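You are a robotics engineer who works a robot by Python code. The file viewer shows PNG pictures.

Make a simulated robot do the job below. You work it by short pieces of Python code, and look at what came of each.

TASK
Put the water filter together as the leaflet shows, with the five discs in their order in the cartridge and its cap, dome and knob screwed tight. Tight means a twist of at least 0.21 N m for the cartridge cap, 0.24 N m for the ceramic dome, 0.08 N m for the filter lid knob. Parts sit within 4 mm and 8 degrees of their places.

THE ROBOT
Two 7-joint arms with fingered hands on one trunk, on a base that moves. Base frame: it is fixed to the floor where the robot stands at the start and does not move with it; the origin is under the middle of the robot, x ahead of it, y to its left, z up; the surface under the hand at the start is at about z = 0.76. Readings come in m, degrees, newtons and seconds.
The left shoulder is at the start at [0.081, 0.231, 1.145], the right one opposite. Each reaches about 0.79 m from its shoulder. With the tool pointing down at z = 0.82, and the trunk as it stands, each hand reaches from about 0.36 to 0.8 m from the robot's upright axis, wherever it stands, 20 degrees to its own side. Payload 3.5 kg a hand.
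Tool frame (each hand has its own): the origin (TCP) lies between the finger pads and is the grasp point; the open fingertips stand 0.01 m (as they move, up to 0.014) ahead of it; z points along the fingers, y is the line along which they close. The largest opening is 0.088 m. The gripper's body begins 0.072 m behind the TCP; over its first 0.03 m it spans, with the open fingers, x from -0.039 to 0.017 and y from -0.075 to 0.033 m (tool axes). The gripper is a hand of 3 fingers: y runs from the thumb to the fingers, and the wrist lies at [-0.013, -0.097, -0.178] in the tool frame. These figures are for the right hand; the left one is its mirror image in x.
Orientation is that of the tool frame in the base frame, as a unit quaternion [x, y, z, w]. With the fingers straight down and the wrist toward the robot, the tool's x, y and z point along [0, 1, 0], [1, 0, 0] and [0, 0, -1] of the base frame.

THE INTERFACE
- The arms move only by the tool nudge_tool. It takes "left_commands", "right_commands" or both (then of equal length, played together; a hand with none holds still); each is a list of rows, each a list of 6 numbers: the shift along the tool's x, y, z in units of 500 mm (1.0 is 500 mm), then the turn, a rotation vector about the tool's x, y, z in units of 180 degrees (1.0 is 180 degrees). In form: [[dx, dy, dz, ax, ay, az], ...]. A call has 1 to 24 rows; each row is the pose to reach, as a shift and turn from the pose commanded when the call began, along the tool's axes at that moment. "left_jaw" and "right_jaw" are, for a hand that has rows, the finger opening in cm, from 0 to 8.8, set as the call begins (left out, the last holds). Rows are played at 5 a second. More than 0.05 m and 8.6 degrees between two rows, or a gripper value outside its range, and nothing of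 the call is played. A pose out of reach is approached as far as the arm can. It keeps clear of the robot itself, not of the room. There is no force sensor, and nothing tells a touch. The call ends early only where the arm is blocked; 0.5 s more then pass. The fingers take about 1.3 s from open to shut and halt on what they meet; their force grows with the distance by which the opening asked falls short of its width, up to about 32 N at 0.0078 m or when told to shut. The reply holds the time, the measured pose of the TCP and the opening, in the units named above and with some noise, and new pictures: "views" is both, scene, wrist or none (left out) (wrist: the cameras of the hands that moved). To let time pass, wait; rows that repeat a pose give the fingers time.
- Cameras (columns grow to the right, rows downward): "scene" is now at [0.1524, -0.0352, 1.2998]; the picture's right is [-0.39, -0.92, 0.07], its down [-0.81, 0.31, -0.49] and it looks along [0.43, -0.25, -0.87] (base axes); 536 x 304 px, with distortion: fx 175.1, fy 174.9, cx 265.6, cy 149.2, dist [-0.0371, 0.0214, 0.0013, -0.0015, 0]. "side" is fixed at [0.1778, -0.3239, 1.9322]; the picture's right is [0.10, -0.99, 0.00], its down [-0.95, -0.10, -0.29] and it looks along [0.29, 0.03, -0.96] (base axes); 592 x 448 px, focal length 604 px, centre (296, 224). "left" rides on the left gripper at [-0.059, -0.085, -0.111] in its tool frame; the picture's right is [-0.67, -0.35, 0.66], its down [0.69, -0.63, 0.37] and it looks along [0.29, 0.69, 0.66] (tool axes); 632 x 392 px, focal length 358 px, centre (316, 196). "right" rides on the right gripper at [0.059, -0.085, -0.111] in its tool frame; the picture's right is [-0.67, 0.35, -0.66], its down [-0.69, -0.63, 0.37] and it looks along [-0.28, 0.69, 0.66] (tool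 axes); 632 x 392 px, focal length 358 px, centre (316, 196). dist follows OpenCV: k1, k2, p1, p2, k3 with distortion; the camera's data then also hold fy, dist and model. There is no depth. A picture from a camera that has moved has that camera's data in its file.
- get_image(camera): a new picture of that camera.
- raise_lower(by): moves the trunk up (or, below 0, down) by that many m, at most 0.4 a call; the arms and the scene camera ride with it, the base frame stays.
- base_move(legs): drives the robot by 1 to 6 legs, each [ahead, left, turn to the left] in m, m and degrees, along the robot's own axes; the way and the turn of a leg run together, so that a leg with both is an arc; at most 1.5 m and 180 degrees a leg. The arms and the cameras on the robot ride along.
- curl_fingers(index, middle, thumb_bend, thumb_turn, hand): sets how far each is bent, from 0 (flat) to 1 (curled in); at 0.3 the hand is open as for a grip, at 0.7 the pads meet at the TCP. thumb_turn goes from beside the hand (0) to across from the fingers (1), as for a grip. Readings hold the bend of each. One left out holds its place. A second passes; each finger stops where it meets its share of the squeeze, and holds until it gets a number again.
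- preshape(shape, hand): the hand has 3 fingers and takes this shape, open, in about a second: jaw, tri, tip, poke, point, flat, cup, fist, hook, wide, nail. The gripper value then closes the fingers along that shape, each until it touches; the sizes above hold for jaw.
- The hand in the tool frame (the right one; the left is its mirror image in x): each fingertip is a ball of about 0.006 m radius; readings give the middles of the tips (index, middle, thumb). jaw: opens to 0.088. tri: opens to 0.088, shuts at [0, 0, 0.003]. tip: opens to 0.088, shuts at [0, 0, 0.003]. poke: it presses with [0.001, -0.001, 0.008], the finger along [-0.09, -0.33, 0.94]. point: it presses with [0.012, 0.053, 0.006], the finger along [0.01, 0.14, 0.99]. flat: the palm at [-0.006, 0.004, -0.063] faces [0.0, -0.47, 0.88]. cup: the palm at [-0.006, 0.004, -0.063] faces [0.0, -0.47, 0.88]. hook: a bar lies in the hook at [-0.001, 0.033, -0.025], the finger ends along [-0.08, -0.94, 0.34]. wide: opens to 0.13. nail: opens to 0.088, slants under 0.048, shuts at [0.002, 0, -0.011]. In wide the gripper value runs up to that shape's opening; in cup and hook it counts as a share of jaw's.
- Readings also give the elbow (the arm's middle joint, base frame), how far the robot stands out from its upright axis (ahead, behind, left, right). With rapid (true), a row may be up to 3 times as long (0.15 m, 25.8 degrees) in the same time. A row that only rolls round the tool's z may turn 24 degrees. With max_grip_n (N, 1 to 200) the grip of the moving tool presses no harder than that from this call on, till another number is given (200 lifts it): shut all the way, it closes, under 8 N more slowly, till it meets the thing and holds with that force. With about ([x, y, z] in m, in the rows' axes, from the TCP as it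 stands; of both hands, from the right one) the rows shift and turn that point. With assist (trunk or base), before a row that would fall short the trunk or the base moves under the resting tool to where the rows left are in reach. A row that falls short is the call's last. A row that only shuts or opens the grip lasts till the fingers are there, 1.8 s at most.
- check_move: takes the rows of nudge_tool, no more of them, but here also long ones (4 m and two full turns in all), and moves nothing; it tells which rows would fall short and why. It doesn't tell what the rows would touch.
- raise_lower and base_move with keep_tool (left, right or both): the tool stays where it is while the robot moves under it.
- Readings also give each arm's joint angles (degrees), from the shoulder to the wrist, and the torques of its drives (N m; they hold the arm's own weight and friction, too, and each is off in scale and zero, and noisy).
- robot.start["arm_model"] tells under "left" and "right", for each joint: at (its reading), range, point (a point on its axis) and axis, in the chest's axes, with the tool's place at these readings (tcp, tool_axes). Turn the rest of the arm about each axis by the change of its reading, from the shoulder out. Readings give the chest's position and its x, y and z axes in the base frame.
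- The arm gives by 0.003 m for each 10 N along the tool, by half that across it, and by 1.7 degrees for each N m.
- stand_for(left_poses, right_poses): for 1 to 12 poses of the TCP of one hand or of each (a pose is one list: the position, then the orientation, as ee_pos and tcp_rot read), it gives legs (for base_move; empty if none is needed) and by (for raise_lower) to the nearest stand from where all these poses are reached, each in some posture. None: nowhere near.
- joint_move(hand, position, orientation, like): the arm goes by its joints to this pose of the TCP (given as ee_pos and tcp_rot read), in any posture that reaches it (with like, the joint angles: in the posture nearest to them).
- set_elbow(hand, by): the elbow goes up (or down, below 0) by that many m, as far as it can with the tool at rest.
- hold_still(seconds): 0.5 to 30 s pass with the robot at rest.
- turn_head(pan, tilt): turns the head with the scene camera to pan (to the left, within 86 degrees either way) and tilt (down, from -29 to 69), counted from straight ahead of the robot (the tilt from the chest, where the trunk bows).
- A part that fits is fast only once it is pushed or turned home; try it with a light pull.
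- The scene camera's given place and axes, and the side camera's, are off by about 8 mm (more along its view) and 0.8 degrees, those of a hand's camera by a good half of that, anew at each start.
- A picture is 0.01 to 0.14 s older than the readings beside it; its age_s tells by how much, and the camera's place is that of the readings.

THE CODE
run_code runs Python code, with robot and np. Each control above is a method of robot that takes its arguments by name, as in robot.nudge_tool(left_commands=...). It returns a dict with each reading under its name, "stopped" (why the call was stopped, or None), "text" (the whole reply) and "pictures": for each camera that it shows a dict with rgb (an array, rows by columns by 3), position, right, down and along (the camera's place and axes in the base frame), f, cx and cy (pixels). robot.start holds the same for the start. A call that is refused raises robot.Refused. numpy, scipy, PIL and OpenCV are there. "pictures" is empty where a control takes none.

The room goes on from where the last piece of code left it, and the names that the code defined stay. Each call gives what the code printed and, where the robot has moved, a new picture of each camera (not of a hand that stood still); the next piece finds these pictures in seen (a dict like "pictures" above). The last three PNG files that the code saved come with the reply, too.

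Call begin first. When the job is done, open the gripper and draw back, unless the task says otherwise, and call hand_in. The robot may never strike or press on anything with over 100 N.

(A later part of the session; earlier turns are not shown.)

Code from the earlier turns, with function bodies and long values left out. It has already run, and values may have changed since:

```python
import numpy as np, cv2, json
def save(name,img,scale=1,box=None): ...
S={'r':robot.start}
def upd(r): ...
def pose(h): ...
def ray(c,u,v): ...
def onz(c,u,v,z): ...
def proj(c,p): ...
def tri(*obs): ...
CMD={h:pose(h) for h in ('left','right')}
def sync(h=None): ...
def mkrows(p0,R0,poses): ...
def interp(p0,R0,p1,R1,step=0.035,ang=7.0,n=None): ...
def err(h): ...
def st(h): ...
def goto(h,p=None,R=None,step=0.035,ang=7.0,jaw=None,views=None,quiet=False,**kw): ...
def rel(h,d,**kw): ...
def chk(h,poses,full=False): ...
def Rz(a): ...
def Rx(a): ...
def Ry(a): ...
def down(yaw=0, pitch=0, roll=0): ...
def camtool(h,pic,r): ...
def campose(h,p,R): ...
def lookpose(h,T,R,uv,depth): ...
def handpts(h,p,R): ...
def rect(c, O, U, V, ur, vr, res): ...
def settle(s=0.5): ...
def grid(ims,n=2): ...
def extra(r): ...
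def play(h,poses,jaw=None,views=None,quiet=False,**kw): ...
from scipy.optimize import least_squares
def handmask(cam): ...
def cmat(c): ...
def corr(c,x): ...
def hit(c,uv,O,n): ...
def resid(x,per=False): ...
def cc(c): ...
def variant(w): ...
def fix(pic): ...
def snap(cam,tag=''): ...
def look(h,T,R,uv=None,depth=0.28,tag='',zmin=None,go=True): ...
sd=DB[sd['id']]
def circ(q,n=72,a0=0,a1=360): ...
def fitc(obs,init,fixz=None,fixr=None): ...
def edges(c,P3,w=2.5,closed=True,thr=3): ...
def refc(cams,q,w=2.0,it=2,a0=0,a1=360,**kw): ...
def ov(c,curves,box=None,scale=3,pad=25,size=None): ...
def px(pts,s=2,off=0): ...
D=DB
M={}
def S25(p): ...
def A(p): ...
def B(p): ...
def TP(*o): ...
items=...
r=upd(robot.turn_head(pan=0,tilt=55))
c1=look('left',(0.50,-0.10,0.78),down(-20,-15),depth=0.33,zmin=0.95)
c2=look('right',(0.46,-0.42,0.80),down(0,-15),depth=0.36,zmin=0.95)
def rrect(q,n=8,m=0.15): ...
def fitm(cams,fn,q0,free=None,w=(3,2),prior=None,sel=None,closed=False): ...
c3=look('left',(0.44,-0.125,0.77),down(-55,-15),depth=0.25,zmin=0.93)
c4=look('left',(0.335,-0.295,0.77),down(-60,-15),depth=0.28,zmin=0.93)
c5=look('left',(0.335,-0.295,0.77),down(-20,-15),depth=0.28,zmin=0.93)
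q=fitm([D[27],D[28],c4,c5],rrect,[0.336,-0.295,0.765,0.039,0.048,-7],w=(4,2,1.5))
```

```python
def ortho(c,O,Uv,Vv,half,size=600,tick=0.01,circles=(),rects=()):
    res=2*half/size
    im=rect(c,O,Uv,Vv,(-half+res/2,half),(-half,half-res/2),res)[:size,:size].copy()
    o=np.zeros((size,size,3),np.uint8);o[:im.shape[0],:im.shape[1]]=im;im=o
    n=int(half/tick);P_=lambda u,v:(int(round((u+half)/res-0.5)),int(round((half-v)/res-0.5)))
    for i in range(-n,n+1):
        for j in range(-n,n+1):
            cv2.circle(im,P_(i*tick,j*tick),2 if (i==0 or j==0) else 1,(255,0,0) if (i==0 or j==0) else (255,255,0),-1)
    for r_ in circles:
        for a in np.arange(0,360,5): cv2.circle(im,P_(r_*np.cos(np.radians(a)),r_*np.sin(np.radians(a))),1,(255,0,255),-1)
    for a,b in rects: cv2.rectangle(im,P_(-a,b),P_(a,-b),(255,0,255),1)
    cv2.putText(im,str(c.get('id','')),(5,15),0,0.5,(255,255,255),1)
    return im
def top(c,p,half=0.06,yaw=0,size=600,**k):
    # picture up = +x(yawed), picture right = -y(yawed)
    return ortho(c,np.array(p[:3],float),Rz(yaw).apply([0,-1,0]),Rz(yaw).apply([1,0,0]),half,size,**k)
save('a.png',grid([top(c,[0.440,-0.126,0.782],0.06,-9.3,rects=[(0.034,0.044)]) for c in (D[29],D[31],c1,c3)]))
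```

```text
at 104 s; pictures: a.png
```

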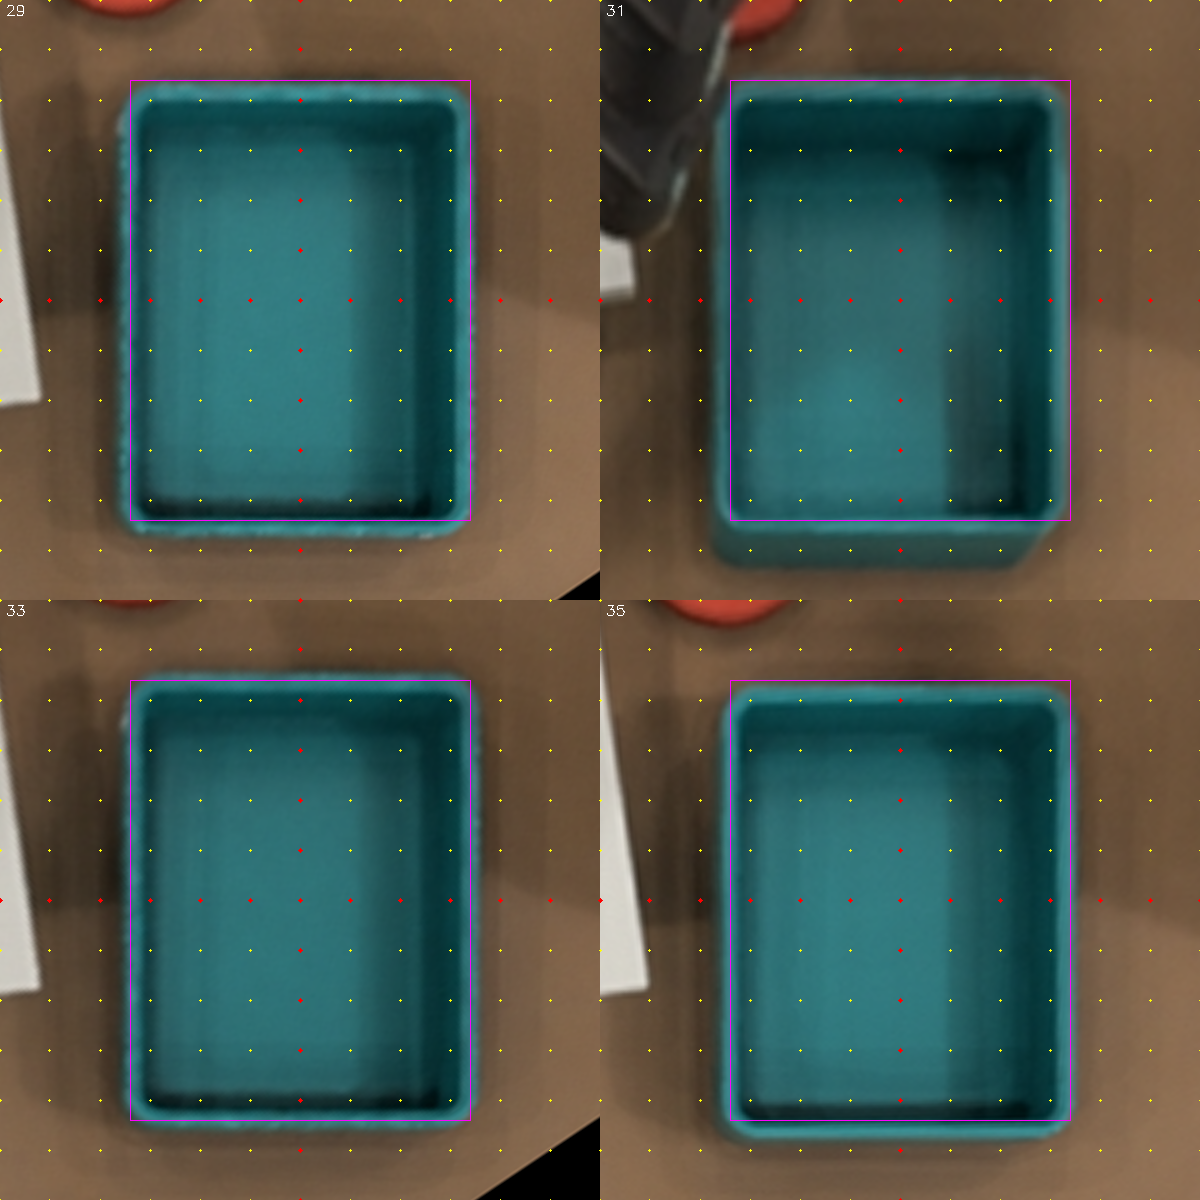

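```python
M['tray']=np.array([0.439,-0.1255,0.781,0.045,0.035,-9.3])
goto('left',[0.33,-0.18,1.02]);goto('left',[0.45,-0.08,1.02],down(-7,0))
def jaw(h,w,n=1,**kw):
    return play(h,[CMD[h]]*n,jaw=w,**kw)
def tips(h): return np.array(S['r'][h+'_fingertips'])
look('right',(0.43,-0.08,1.08),down(60,35),uv=(170,150),depth=0.32,go=False)
for sh,ws in (('wide',[13,11,10,9,8]),('jaw',[8.8,7,6,5,4,3,2,1,0]),('tip',[8.8,5,3,1,0]),('tri',[8.8,5,3,1]),('nail',[8.8,6,4.8,4,3,2,1,0])):
    upd(robot.preshape(shape=sh,hand='left'))
    for w in ws:
        r=jaw('left',w);print(sh,w,r['left_grip_width'],(tips('left')*1000).round(1).tolist(),r['left_bend'])
upd(robot.preshape(shape='jaw',hand='left'))
```

```text
left p [ 0.3282 -0.1789  1.0191] err mm [-1.8  1.1 -0.9] deg [-0.1 -0.2 -0.1] w 0.0878 t 105.1
left p [ 0.4471 -0.0789  1.0196] err mm [-2.9  1.1 -0.4] deg [-0.1 -0.1  0. ] w 0.0878 t 106.7
[ 0.4055 -0.2888  1.1523] 1.112 every row is in reach
wide 13 0.13 [[-5.1, 69.7, -12.3], [8.6, 71.3, -10.6], [-0.1, -71.1, -12.7]] [0.13, 0.15, 0.0, 1.0]
wide 11 0.1095 [[-4.5, 60.1, -3.9], [8.6, 60.8, -2.7], [-0.3, -60.9, -3.9]] [0.23, 0.23, 0.0, 1.0]
wide 10 0.0984 [[-5.0, 54.1, 0.0], [9.3, 54.4, 0.0], [1.0, -55.0, -1.2]] [0.28, 0.27, 0.13, 0.98]
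wide 9 0.0892 [[-5.5, 47.3, 2.2], [9.3, 52.2, 1.8], [0.1, -48.5, 1.0]] [0.33, 0.3, 0.37, 0.97]
wide 8 0.0809 [[-4.5, 45.3, 3.0], [8.9, 45.8, 3.0], [-0.2, -46.9, 1.4]] [0.33, 0.33, 0.33, 0.97]
jaw 8.8 0.0852 [[-5.3, 50.3, 2.1], [9.6, 49.9, 3.2], [-0.2, -51.7, 0.5]] [0.3, 0.3, 0.26, 0.97]
jaw 7 0.0684 [[-5.1, 40.1, 3.2], [9.3, 41.0, 3.2], [-0.5, -40.5, 2.4]] [0.39, 0.39, 0.39, 0.99]
jaw 6 0.0593 [[-5.1, 36.0, 4.4], [8.9, 36.0, 1.6], [-0.3, -35.9, 3.4]] [0.43, 0.43, 0.43, 0.99]
jaw 5 0.0501 [[-4.3, 30.7, 3.9], [8.2, 30.6, 3.3], [0.0, -31.3, 2.1]] [0.47, 0.47, 0.48, 1.0]
jaw 4 0.0409 [[-5.5, 26.3, 3.9], [8.6, 25.4, 3.1], [-0.2, -27.2, 2.4]] [0.51, 0.51, 0.51, 1.0]
jaw 3 0.0278 [[-4.7, 18.1, 2.7], [9.7, 20.8, 3.0], [0.4, -18.3, 1.8]] [0.6, 0.57, 0.58, 1.0]
jaw 2 0.0211 [[-4.6, 12.7, 2.3], [8.7, 16.0, 1.6], [-0.3, -11.1, 1.1]] [0.65, 0.62, 0.62, 1.0]
jaw 1 0.0098 [[-4.9, 12.0, 2.9], [9.0, 11.1, 2.5], [-0.5, -10.8, 2.7]] [0.65, 0.65, 0.66, 1.0]
jaw 0 0.0 [[-5.4, 0.4, 2.3], [10.0, 1.8, 1.3], [1.7, -0.7, 2.7]] [0.71, 0.72, 0.7, 1.0]
tip 8.8 0.0064 [[-3.8, -0.7, -0.6], [8.5, 2.7, -11.6], [1.7, 8.1, -3.9]] [0.73, 0.76, 0.79, 1.0]
tip 5 0.0175 [[-4.3, -2.4, -4.5], [8.5, 1.3, -14.1], [-0.8, 8.4, -6.9]] [0.75, 0.77, 0.79, 1.0]
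tip 3 0.0175 [[-4.3, -2.4, -4.5], [8.7, 2.1, -14.7], [1.3, 8.1, -7.3]] [0.75, 0.77, 0.79, 1.0]
tip 1 0.01 [[-4.0, -3.8, -2.7], [8.8, 2.5, -14.3], [-0.1, 8.0, -6.0]] [0.75, 0.77, 0.77, 1.0]
tip 0 0.0 [[-4.2, -3.8, -0.5], [9.3, 2.7, -15.9], [2.0, 8.3, -1.5]] [0.74, 0.78, 0.73, 1.0]
tri 8.8 0.083 [[-8.5, 49.1, 3.1], [6.3, 49.8, 3.6], [0.6, -49.9, 0.9]] [0.3, 0.3, 0.34, 0.97]
tri 5 0.0504 [[-6.9, 32.1, 4.3], [7.3, 31.4, 3.6], [-0.1, -30.6, 3.2]] [0.46, 0.47, 0.47, 1.0]
tri 3 0.0291 [[-6.6, 20.0, 3.8], [6.5, 20.0, 2.1], [0.1, -21.5, 1.7]] [0.57, 0.57, 0.56, 1.0]
tri 1 0.0097 [[-6.6, 11.0, 2.8], [7.7, 10.9, 3.0], [0.1, -11.2, 2.9]] [0.65, 0.65, 0.66, 1.0]
nail 8.8 0.0766 [[-1.0, 48.8, 1.8], [7.3, -2.7, -38.5], [0.1, -50.6, 0.6]] [0.31, 0.93, 0.35, 0.98]
nail 6 0.0606 [[0.1, 35.5, -3.5], [8.1, -3.0, -40.7], [0.0, -35.8, -4.3]] [0.46, 0.93, 0.38, 1.0]
nail 4.8 0.0469 [[-0.5, 28.6, -11.0], [8.1, -3.0, -40.7], [0.0, -28.6, -10.6]] [0.56, 0.93, 0.38, 1.0]
nail 4 0.0396 [[-0.6, 24.7, -9.7], [8.2, -2.4, -39.4], [-0.3, -26.1, -11.6]] [0.6, 0.93, 0.4, 1.0]
nail 3 0.0289 [[-1.1, 20.1, -9.7], [8.3, -2.4, -40.4], [-1.1, -22.2, -11.1]] [0.67, 0.93, 0.47, 1.0]
nail 2 0.0197 [[-1.5, 16.0, -9.8], [7.0, -2.8, -39.8], [-2.6, -15.7, -12.3]] [0.71, 0.93, 0.5, 1.0]
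nail 1 0.0095 [[-2.9, 11.2, -9.5], [7.0, -2.8, -39.8], [-1.9, -11.6, -12.0]] [0.73, 0.93, 0.5, 1.0]
nail 0 0.0001 [[-3.6, 4.2, -10.1], [7.3, -3.0, -42.2], [-1.5, -5.7, -12.0]] [0.76, 0.94, 0.55, 1.0]
at 151 s; pictures: scene, left, side
```

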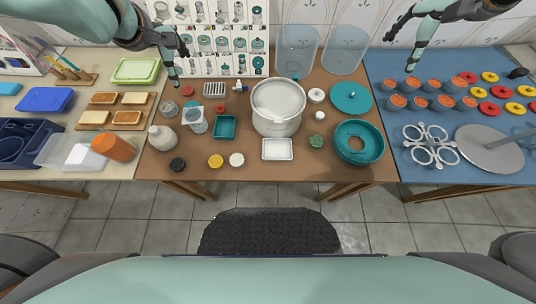

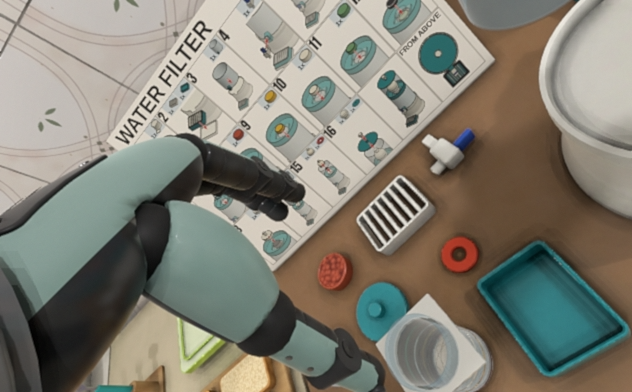

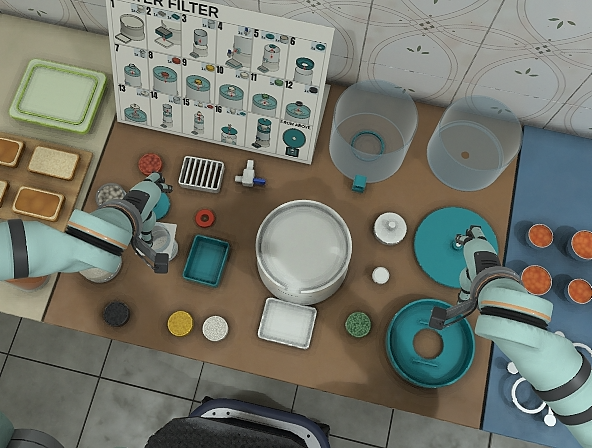

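```python
print(tips('left'),S['r']['left_bend'])
upd(robot.preshape(shape='tri',hand='left'))
look('right',(0.42,-0.08,1.08),down(60,35),uv=(170,150),depth=0.34)
ims=[]
for w in (8.8,5.7,3,1):
    jaw('left',w);settle();c=snap('right','hand');p,R=pose('left')
    ims.append(ortho(c,p+R.apply([0,-0.03,-0.07]),R.apply([0,1,0]),R.apply([0,0,-1]),0.11,size=660))
save('a.png',grid(ims))
```

```text
[[-0.0053  0.0459  0.0027]
 [ 0.0087  0.0466  0.0037]
 [ 0.0017 -0.0473  0.0019]] [0.33, 0.33, 0.34, 0.99]
right p [ 0.3859 -0.3089  1.1596] err mm [-0.7 -1.6  0.2] deg [-0.2 -0.2 -0.1] w 0.0877 t 155.3
id 38
at 163 s; pictures: scene, right, left, side, a.png
```

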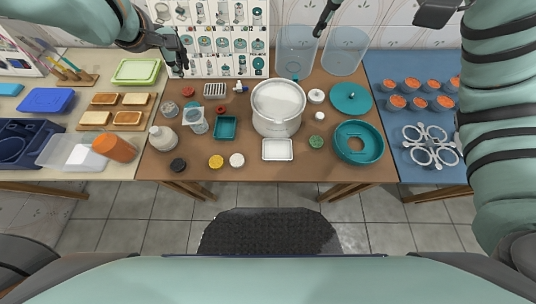

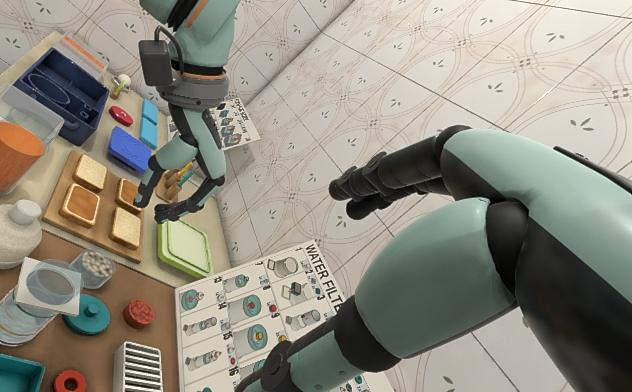

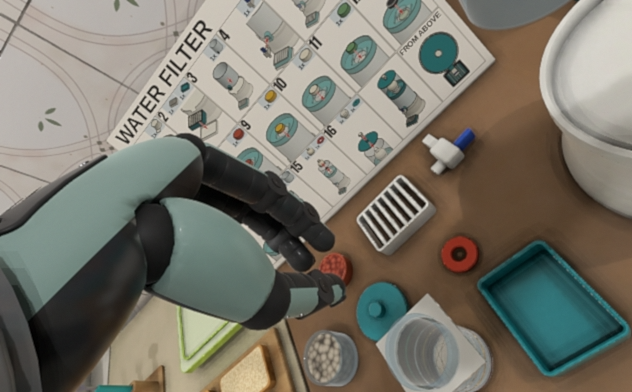

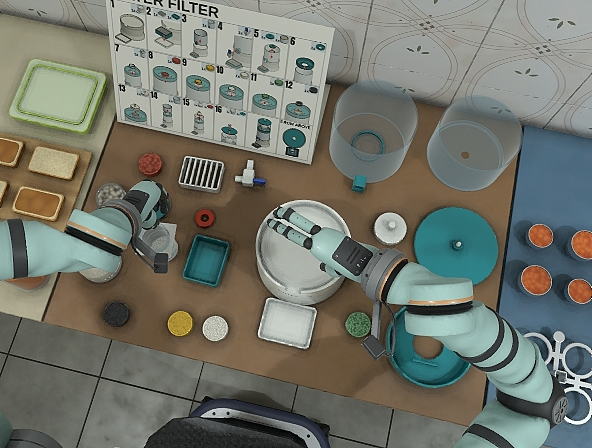

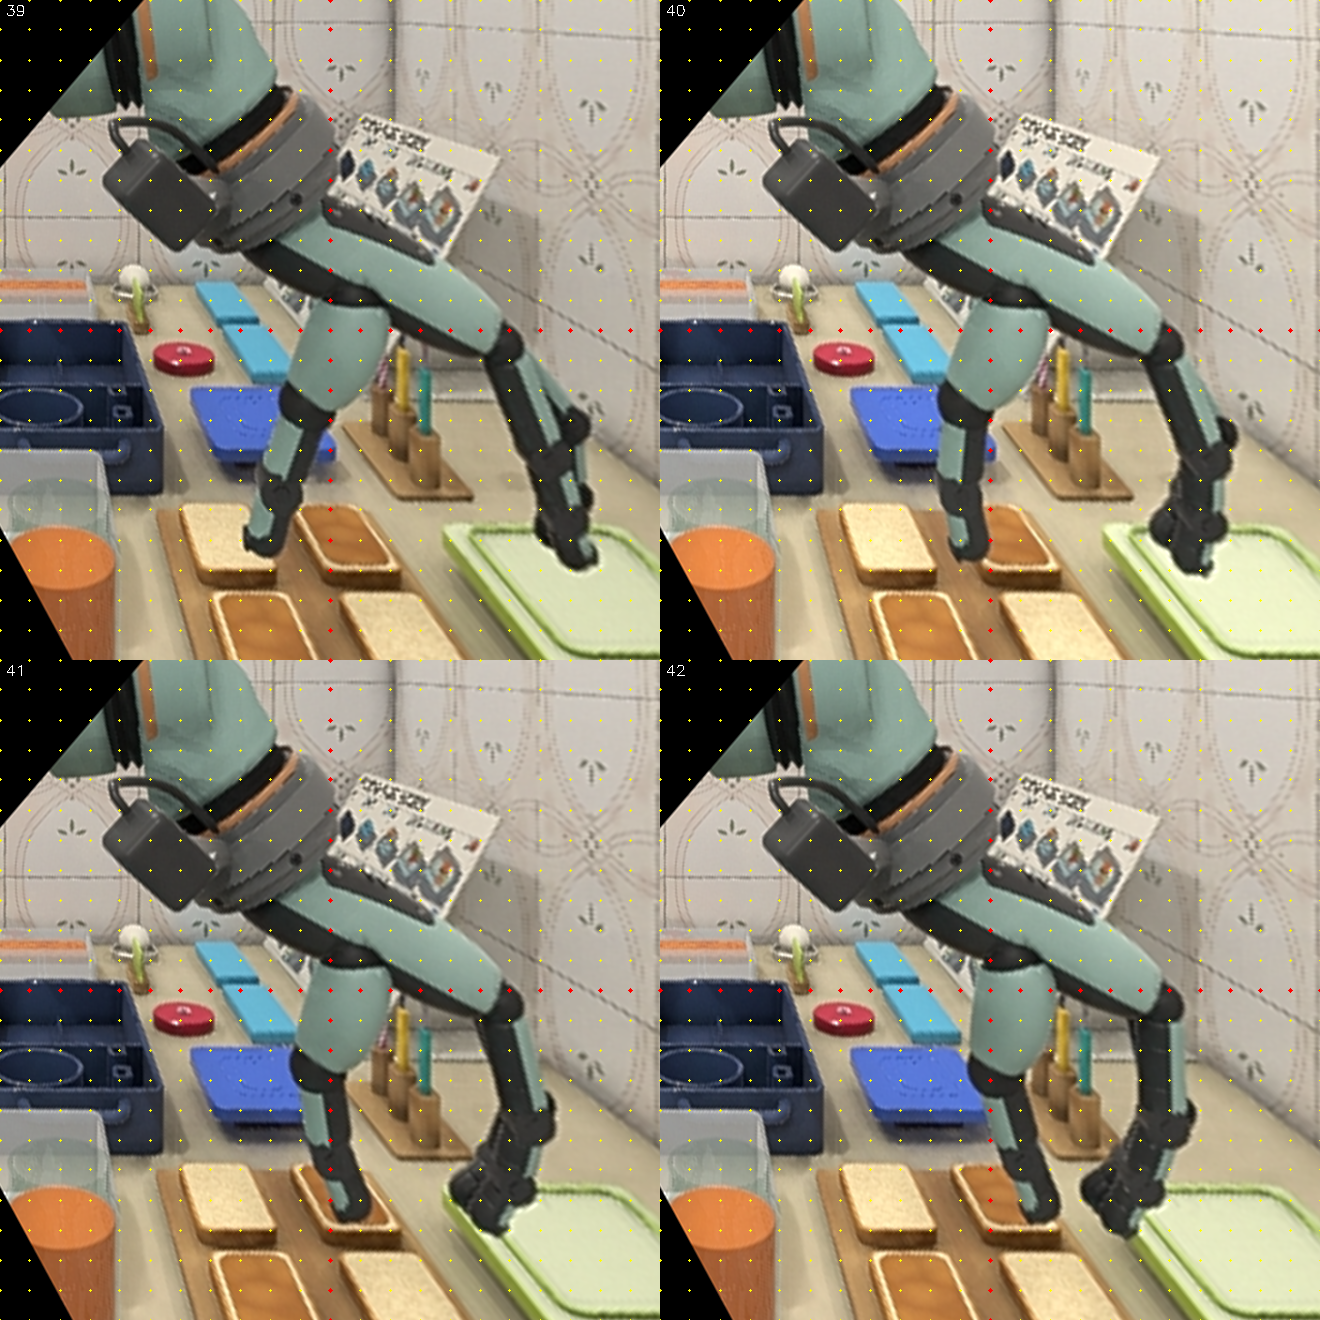

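```python
goto('right',[0.42,-0.55,1.08],down(0,0))
upd(robot.preshape(shape='wide',hand='left'))
Rt=down(-9.3);pt=np.array([0.439,-0.1255,0.7775])
goto('left',pt+[0,0,0.12],Rt,jaw=11)
Rh=down(-97.7);ph=np.array([0.3344,-0.2942,0.781])
r=robot.check_move(left_commands=mkrows(*CMD['left'],[(pt,Rt),(pt+[0,0,0.06],Rt),([0.33,-0.16,0.84],down(-50)),([0.33,-0.2,0.84],Rh),(ph+[0,0,0.05],Rh),(ph,Rh)]));print(r['text'])
goto('left',pt+[0,0,0.04],Rt)
settle();c=snap('left');print(tips('left'),c['tool'][0])
save('a.png',top(c,[0.439,-0.1255,0.781],0.07,-9.3,size=700,rects=[(0.035,0.045)]))
```

```text
right p [ 0.4182 -0.5522  1.0785] err mm [-1.8 -2.2 -1.5] deg [-0. -0.  0.] w 0.0877 t 166.1
left p [ 0.4391 -0.1243  0.8975] err mm [0.1 1.2 0. ] deg [ 0.  -0.   0.1] w 0.11 t 169.1
every row is in reach
left fingertips at the last pose, as now bent (base frame): [[0.322, -0.352, 0.785], [0.336, -0.354, 0.784], [0.343, -0.232, 0.786]]
left p [ 0.4377 -0.1241  0.8175] err mm [-1.3  1.4  0. ] deg [ 0.2 -0.   0.1] w 0.11 t 170.3
[[-0.0045  0.0608 -0.0042]
 [ 0.0088  0.061  -0.0033]
 [-0.0005 -0.0608 -0.0046]] [ 0.438  -0.1234  0.8176]
at 171 s; pictures: scene, right, left, side, a.png
```

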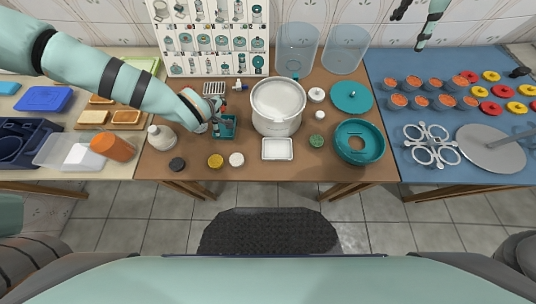

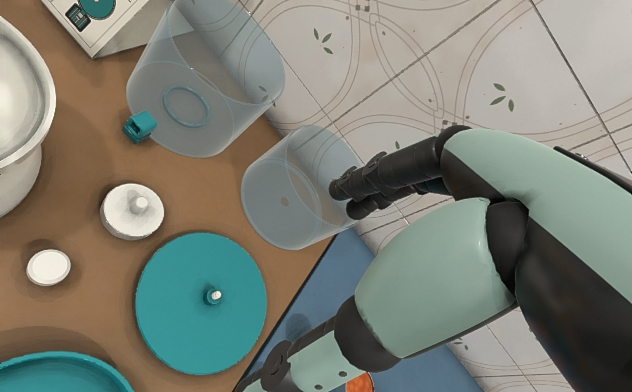

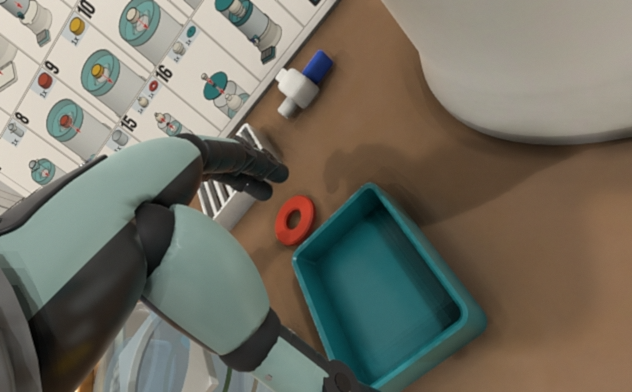

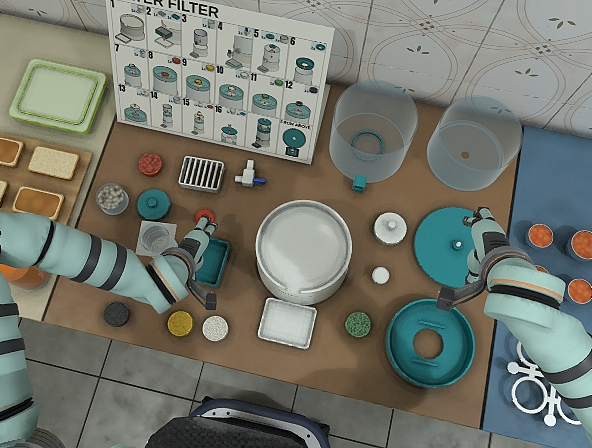

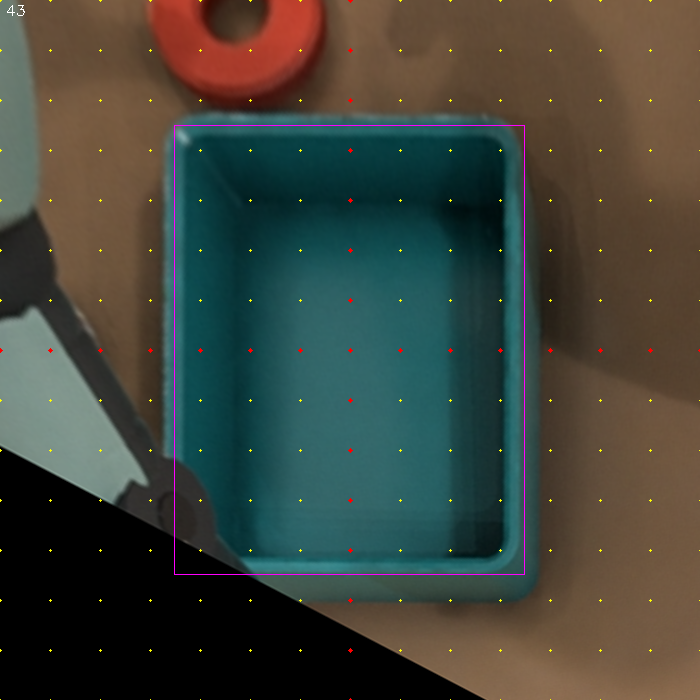

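```python
goto('left',[0.4400,-0.1258,0.7780],Rt,step=0.012)
r=jaw('left',0,max_grip_n=10);print(r['left_grip_width'],tips('left'))
settle();print(S['r']['left_grip_width'],tips('left'))
rel('left',[0,0,0.03],step=0.008)
settle();c=snap('left');print(tips('left'),c['tool'][0])
save('a.png',top(c,c['tool'][0]+[0,0,0.004],0.07,-9.3,size=700,rects=[(0.035,0.045)]))
```

```text
left p [ 0.4416 -0.124   0.7784] err mm [1.6 1.8 0.4] deg [0.  0.  0.1] w 0.11 t 172.1
0.0852 [[-0.006   0.0483  0.0026]
 [ 0.0093  0.0472  0.0022]
 [-0.0003 -0.0531  0.    ]]
0.0872 [[-0.006   0.0483  0.0026]
 [ 0.0088  0.0471  0.0041]
 [-0.0001 -0.0522  0.0006]]
left p [ 0.4408 -0.1244  0.8076] err mm [ 0.8  1.4 -0.4] deg [0.  0.  0.1] w 0.0806 t 175.5
[[-0.0048  0.0483  0.0022]
 [ 0.0098  0.0474  0.0025]
 [ 0.0009 -0.052  -0.0006]] [ 0.441  -0.1236  0.8072]
at 176 s; pictures: scene, left, side, a.png
```

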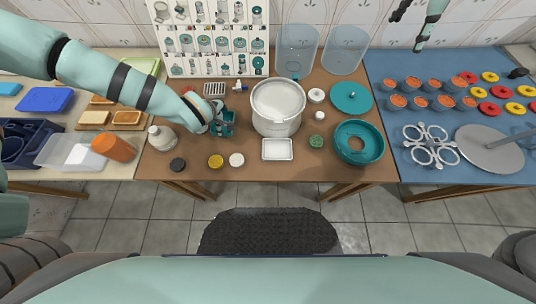

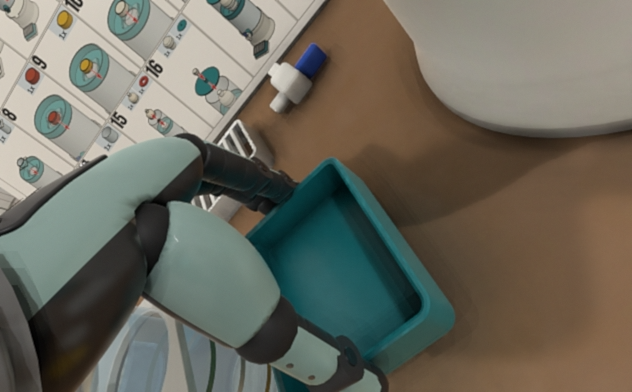

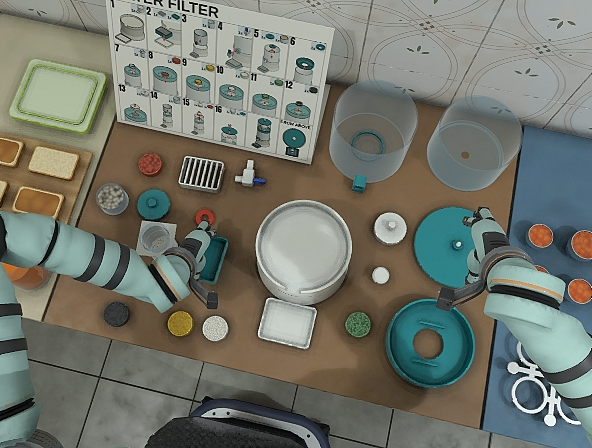

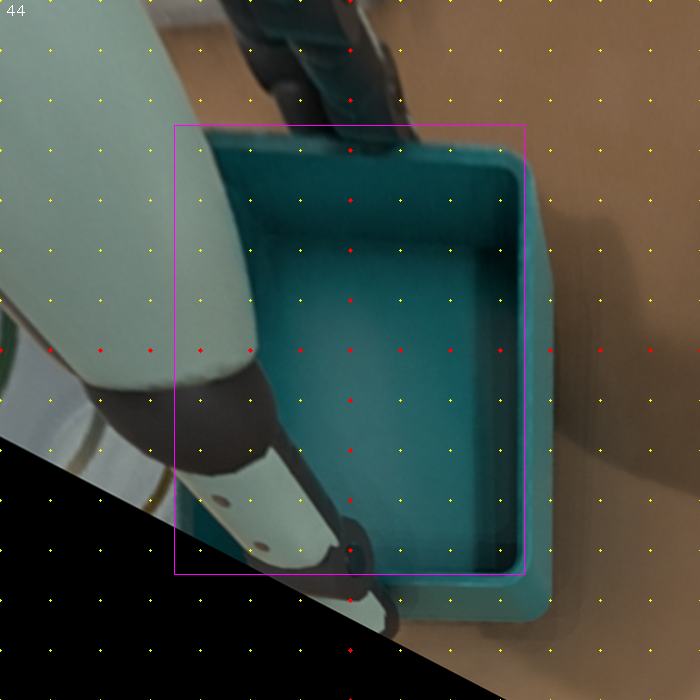

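```python
goto('left',[0.43,-0.135,0.835],Rt,step=0.015)
goto('left',[0.345,-0.16,0.835],down(-30),step=0.02,ang=5)
goto('left',[0.325,-0.20,0.835],Rh,step=0.02,ang=5)
goto('left',[0.325,-0.295,0.825],Rh,step=0.02,ang=5)
goto('left',[0.3344,-0.296,0.805],Rh,step=0.01)
settle();cl=snap('left');print(tips('left'),cl['tool'][0])
for y,pi in ((30,0),(50,0),(20,-10),(60,10)):
    look('right',(0.334,-0.30,0.785),down(y,pi),uv=(150,170),depth=0.25,go=False)
```

```text
left p [ 0.4302 -0.1338  0.8343] err mm [ 0.2  1.2 -0.7] deg [0.  0.  0.1] w 0.0853 t 177.0
left p [ 0.3465 -0.1585  0.8347] err mm [ 1.5  1.5 -0.3] deg [ 0.  -0.3  0.3] w 0.0805 t 178.5
left p [ 0.3266 -0.199   0.8348] err mm [ 1.6  1.  -0.2] deg [ 0.2 -0.   0. ] w 0.0861 t 181.6
left p [ 0.3272 -0.2942  0.8239] err mm [ 2.2  0.8 -1.1] deg [ 0.3 -0.   0. ] w 0.0855 t 183.1
left p [ 0.3368 -0.2936  0.804 ] err mm [ 2.4  2.4 -1. ] deg [0.  0.1 0.1] w 0.0862 t 184.2
[[-0.0053  0.0465  0.0034]
 [ 0.009   0.0457  0.0045]
 [ 0.0006 -0.0548  0.0001]] [ 0.3366 -0.2937  0.8045]
[ 0.3219 -0.3965  0.9076] 0.899 every row is in reach
[ 0.3557 -0.3948  0.9076] 0.899 every row is in reach
[ 0.3262 -0.3854  0.9159] 0.897 every row is in reach
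[ 0.3616 -0.4073  0.8955] 0.877 every row is in reach
at 185 s; pictures: scene, left, side
```

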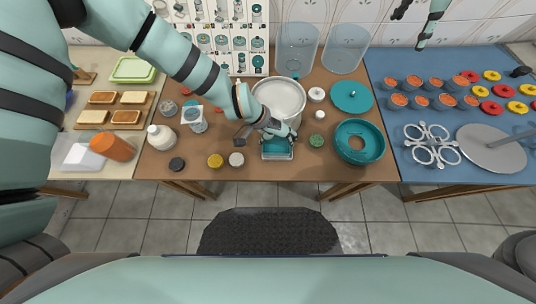

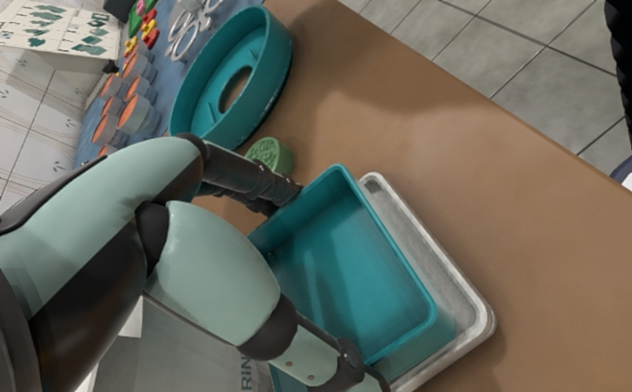

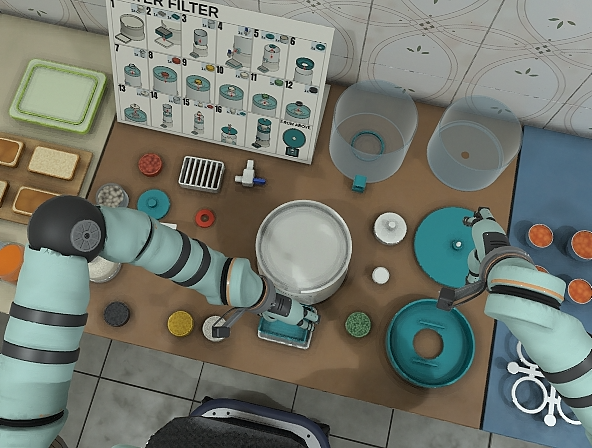

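```python
goto('right',[0.36,-0.48,1.0],down(30,5))
cr=look('right',(0.334,-0.30,0.785),down(40,10),uv=(150,170),depth=0.30)
cl=snap('left')
def boxe(p,R,a,b,z0,z1,n=25):
    out=[]
    for z in (z1,z0):
        t=np.linspace(-1,1,n)
        pts=[(a,b*s,z) for s in t]+[(-a*s,b,z) for s in t]+[(-a,-b*s,z) for s in t]+[(a*s,-b,z) for s in t]
        out.append(np.array(p)+R.apply(pts))
    return out
pt_=cl['tool'][0]+np.array([0,0.004,0.004])
cur=boxe(pt_,Rz(-7.7),0.035,0.045,-0.022,0)+[np.vstack(rrect(M['holder'],25,0))]
save('a.png',grid([ov(c,cur,size=750) for c in (cl,cr)]));print(pt_)
```

```text
right p [ 0.3622 -0.4807  0.9993] err mm [ 2.2 -0.7 -0.7] deg [-0.2 -0.3 -0.1] w 0.0877 t 186.1
NOTE ['right hand out of reach, approached as far as the arm can: row 3 (row 3: joint 4 at its end (1 is at the shoulder); short by 0.021 m and 2.0 degrees)']
STOPPED None
right p [ 0.3124 -0.4455  0.9503] err mm [0. 0. 0.] deg [0. 0. 0.] w 0.0877 t 187.2
id 46
[ 0.3365 -0.2897  0.8085]
at 188 s; pictures: scene, right, side, a.png
```

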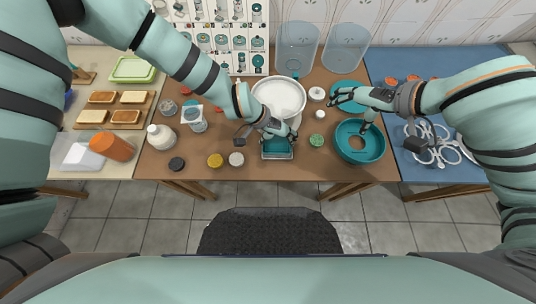

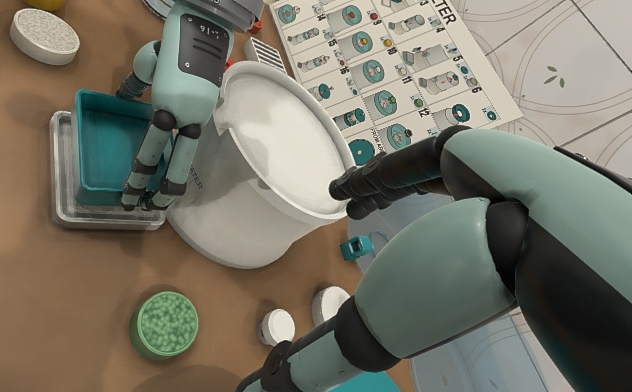

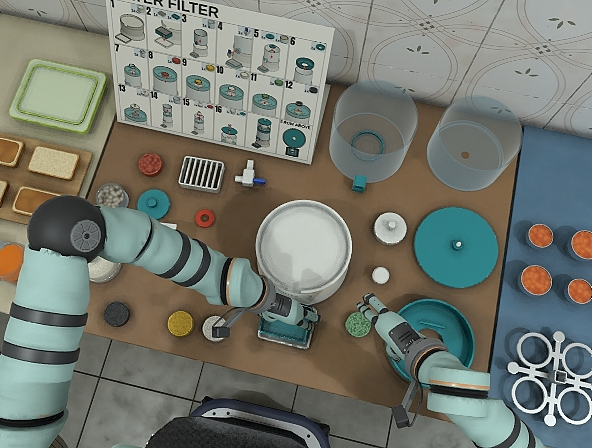

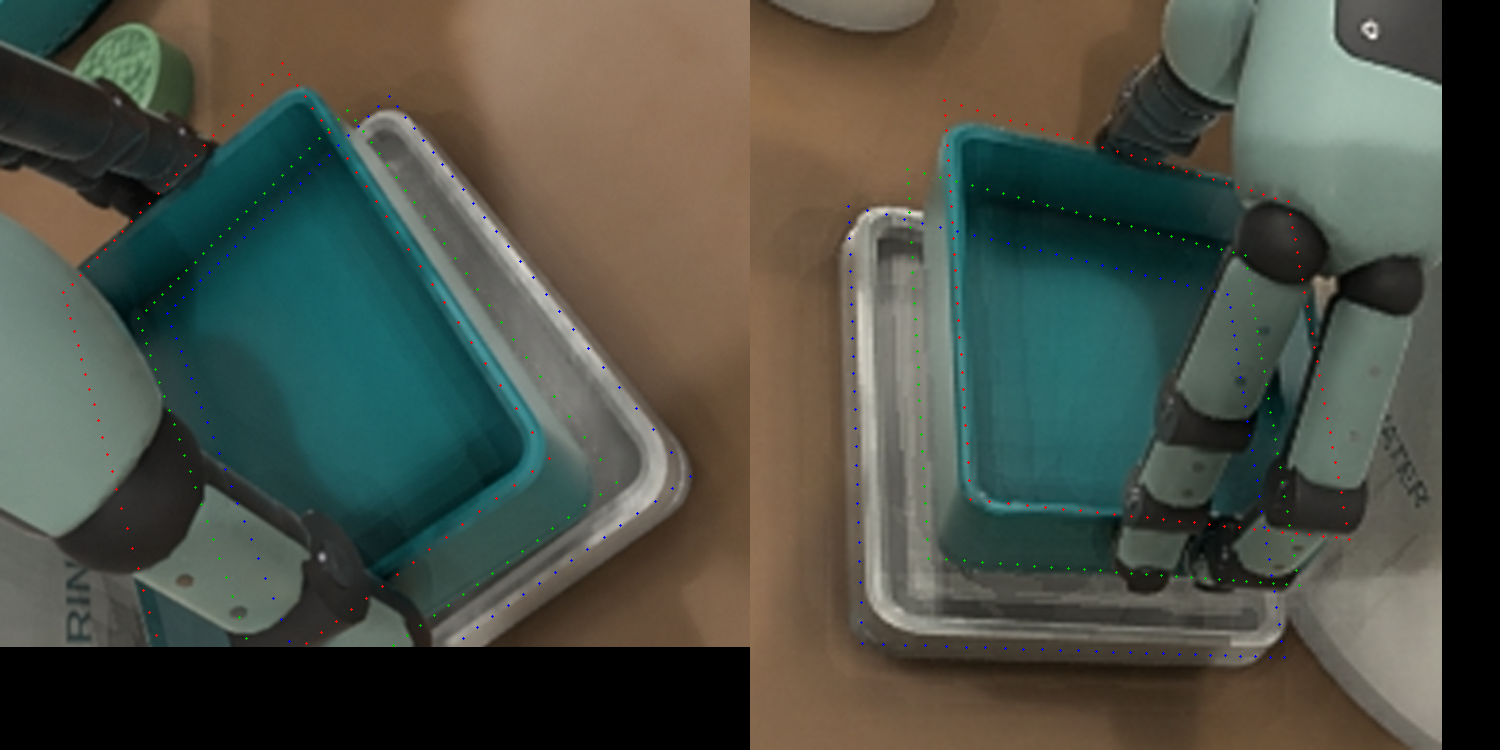

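```python
PAN=[]
def show(items,n=2,size=750,name='a.png',pad=25):
    PAN.clear();ims=[]
    for k,it in enumerate(items):
        c,curves=it[0],it[1];box=it[2] if len(it)>2 else None
        if box is None:
            H,W=c['rgb'].shape[:2];a=np.vstack([np.atleast_2d(proj(c,x)) for x in curves])
            box=[int(max(0,a[:,0].min()-pad)),int(max(0,a[:,1].min()-pad)),int(min(W,a[:,0].max()+pad)),int(min(H,a[:,1].max()+pad))]
        if len(it)>3 and it[3]=='no': curves=[]
        ims.append(ov(c,curves,box=box,size=size));PAN.append(((k%n)*size,(k//n)*size,size,c,box,size/max(box[2]-box[0],box[3]-box[1])))
    save(name,grid(ims,n))
def pk(x,y):
    for X,Y,sz,c,box,s in PAN:
        if X<=x<X+sz and Y<=y<Y+sz: return c,(x-X+0.5)/s-0.5+box[0],(y-Y+0.5)/s-0.5+box[1]
def pose6(x): return x[:3],Rz(x[5])*Ry(x[4])*Rx(x[3])
def fitpose(obs,x0,sig=(0.02,0.02,0.02,20,20,20)):
    # obs: list of (local polyline Nx3, [display points])
    O=[(np.array(L),pk(*d)) for L,ds in obs for d in ds]
    def f(x):
        p,R=pose6(x);out=[]
        for L,(c,u,v) in O:
            uv=np.atleast_2d(proj(c,p+R.apply(L)))
            if len(uv)==1: out+=list(uv[0]-[u,v]);continue
            k=np.argmin(np.linalg.norm(uv-[u,v],axis=1));t=uv[min(k+1,len(uv)-1)]-uv[max(k-1,0)];t/=np.linalg.norm(t)
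            out.append((u-uv[k,0])*t[1]-(v-uv[k,1])*t[0])
        return np.r_[out,(x-x0)/np.array(sig)]
    s=least_squares(f,np.array(x0,float),x_scale=[.01,.01,.01,5,5,5],loss='soft_l1')
    return s.x,s.fun[:-6].round(1)
def seg(a,b,n=20): return np.linspace(a,b,n)
show([(cl,cur),(cr,cur)])
a,b=0.0335,0.0435
x,e=fitpose([(seg((-a,-b,0),(-a,b,0)),[(330,130),(420,275),(520,420),(950,160),(958,330),(965,470)]),
 (seg((-a,-b,0),(a,-b,0)),[(100,262),(270,108),(1010,508),(1110,514)]),
 (seg((-a,b,0),(a,b,0)),[(500,488),(400,560),(1000,136),(1200,178)]),
 (seg((-a,0.045,-0.022),(a,0.045,-0.022)),[(560,520),(450,605)]),
 (seg((-a,-0.045,-0.022),(a,-0.045,-0.022)),[(980,572),(1100,577)]),
 (seg((-0.035,-b,-0.022),(-0.035,b,-0.022)),[(925,230),(935,450)])],np.r_[pt_,0,0,-7.7])
print(x,e)
a,b=0.038,0.0485
xh,e=fitpose([(seg((-a,-b,0),(-a,b,0)),[(420,137),(530,280),(640,420),(862,260),(868,560)]),(seg((-a,b,0),(a,b,0)),[(625,505),(480,612),(900,216)]),(seg((-a,-b,0),(a,-b,0)),[(940,625),(1200,637)])],np.r_[M['holder'][:3],0,0,-7.7],sig=(.02,.02,.002,.1,.1,20));print(xh,e)
p,R=pose6(x);cur=boxe(p,R,0.035,0.045,-0.022,0)+boxe(*pose6(xh),0.038,0.0485,0,0)[:1]
show([(cl,cur),(cr,cur)])
```

```text
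[ 0.3364 -0.2901  0.8073  1.0065 -5.9665 -7.8395] [ 1.3 -0.8  0.5 -0.1  0.4  0.7  1.7  0.2  0.8  0.7 -0.3  0.5 -0.4  0.1 -3.9 -0.2  0.3 -0.1 -2.  -1.9]
[ 0.3333 -0.2933  0.7732 -0.0066  0.0015 -7.6911] [ 1.1  0.2  0.1 -1.6 -0.5 -0.6  0.3 -1.   0.8  0.5]
at 188 s; pictures: a.png
```

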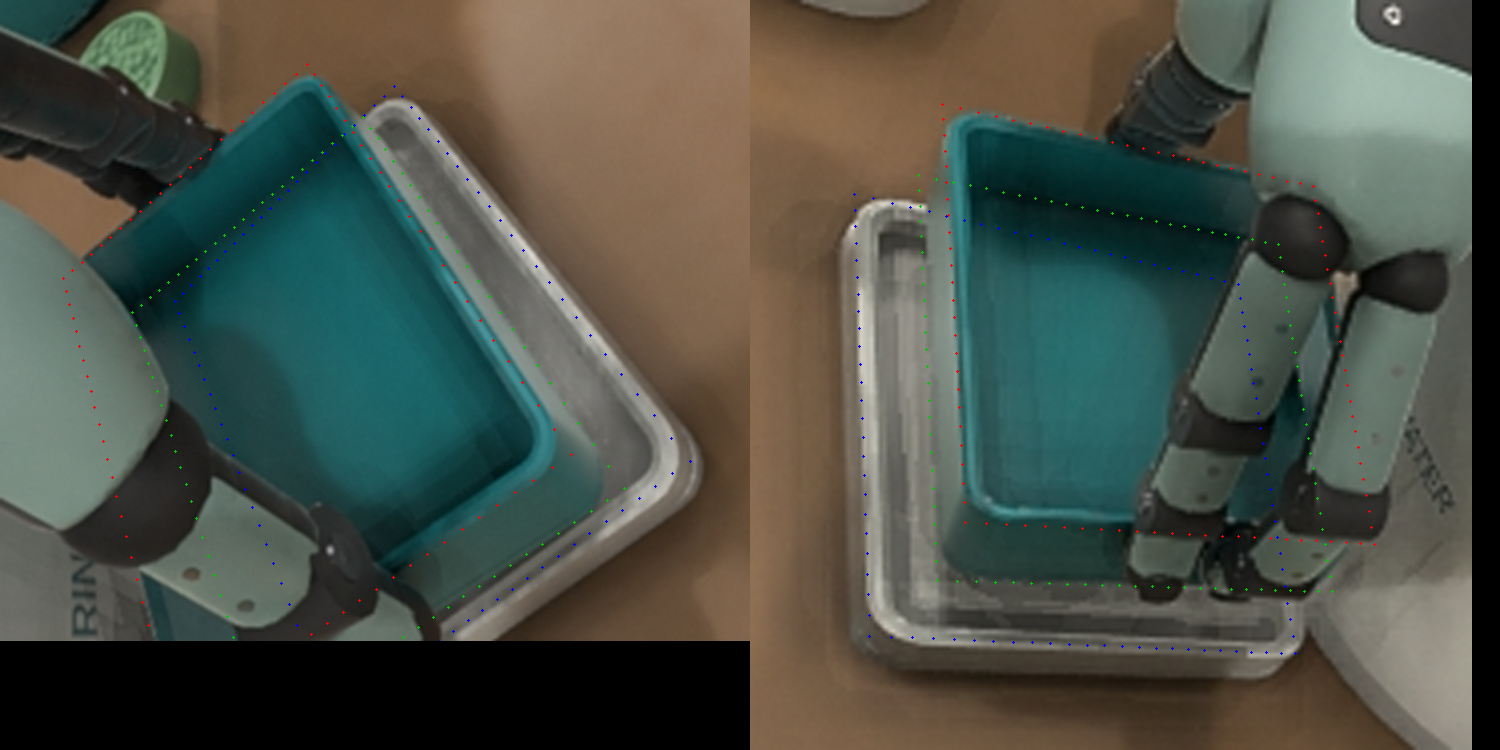

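```python
def retarget(h,pobj,Robj,pdes,Rdes):
    dR=Rdes*Robj.inv();pc,Rc=CMD[h]
    return np.array(pdes)+dR.apply(pc-pobj),dR*Rc
p,R=pose6(x);pb=p+R.apply([0,0,-0.022])
P1,R1=retarget('left',pb,R,[0.3338,-0.2938,0.778],Rz(-7.7)*Ry(-1.5))
print(P1);goto('left',P1,R1,step=0.004,ang=2)
settle();cl=snap('left');cr=snap('right');print(tips('left'))
r=rel('left',[0,0,-0.011],step=0.003);settle();cl2=snap('left');cr2=snap('right');print(tips('left'),r['left_joint torques'])
cur=boxe([0.3338,-0.2938,0.800],Rz(-7.7),0.035,0.045,-0.022,0)
cur2=boxe([0.3338,-0.2938,0.789],Rz(-7.7),0.035,0.045,-0.022,0)
show([(cl,cur),(cr,cur),(cl2,cur2),(cr2,cur2)],size=600,pad=35)
```

```text
[ 0.331  -0.2997  0.7979]
left p [ 0.3327 -0.2991  0.7973] err mm [ 1.7  0.6 -0.6] deg [ 0.  -0.2  0.1] w 0.0861 t 188.6
[[-0.0053  0.0465  0.0034]
 [ 0.009   0.0457  0.0045]
 [ 0.0003 -0.053  -0.0003]]
left p [ 0.3324 -0.2983  0.7876] err mm [1.4 1.4 0.7] deg [-0.  -0.2 -0.1] w 0.0861 t 190.2
[[-0.0053  0.0465  0.0034]
 [ 0.009   0.0457  0.0045]
 [ 0.0001 -0.0538  0.0001]] [12.74, 0.77, 4.6, -0.94, 0.25, 0.1, 0.26]
at 191 s; pictures: scene, left, side, a.png
```

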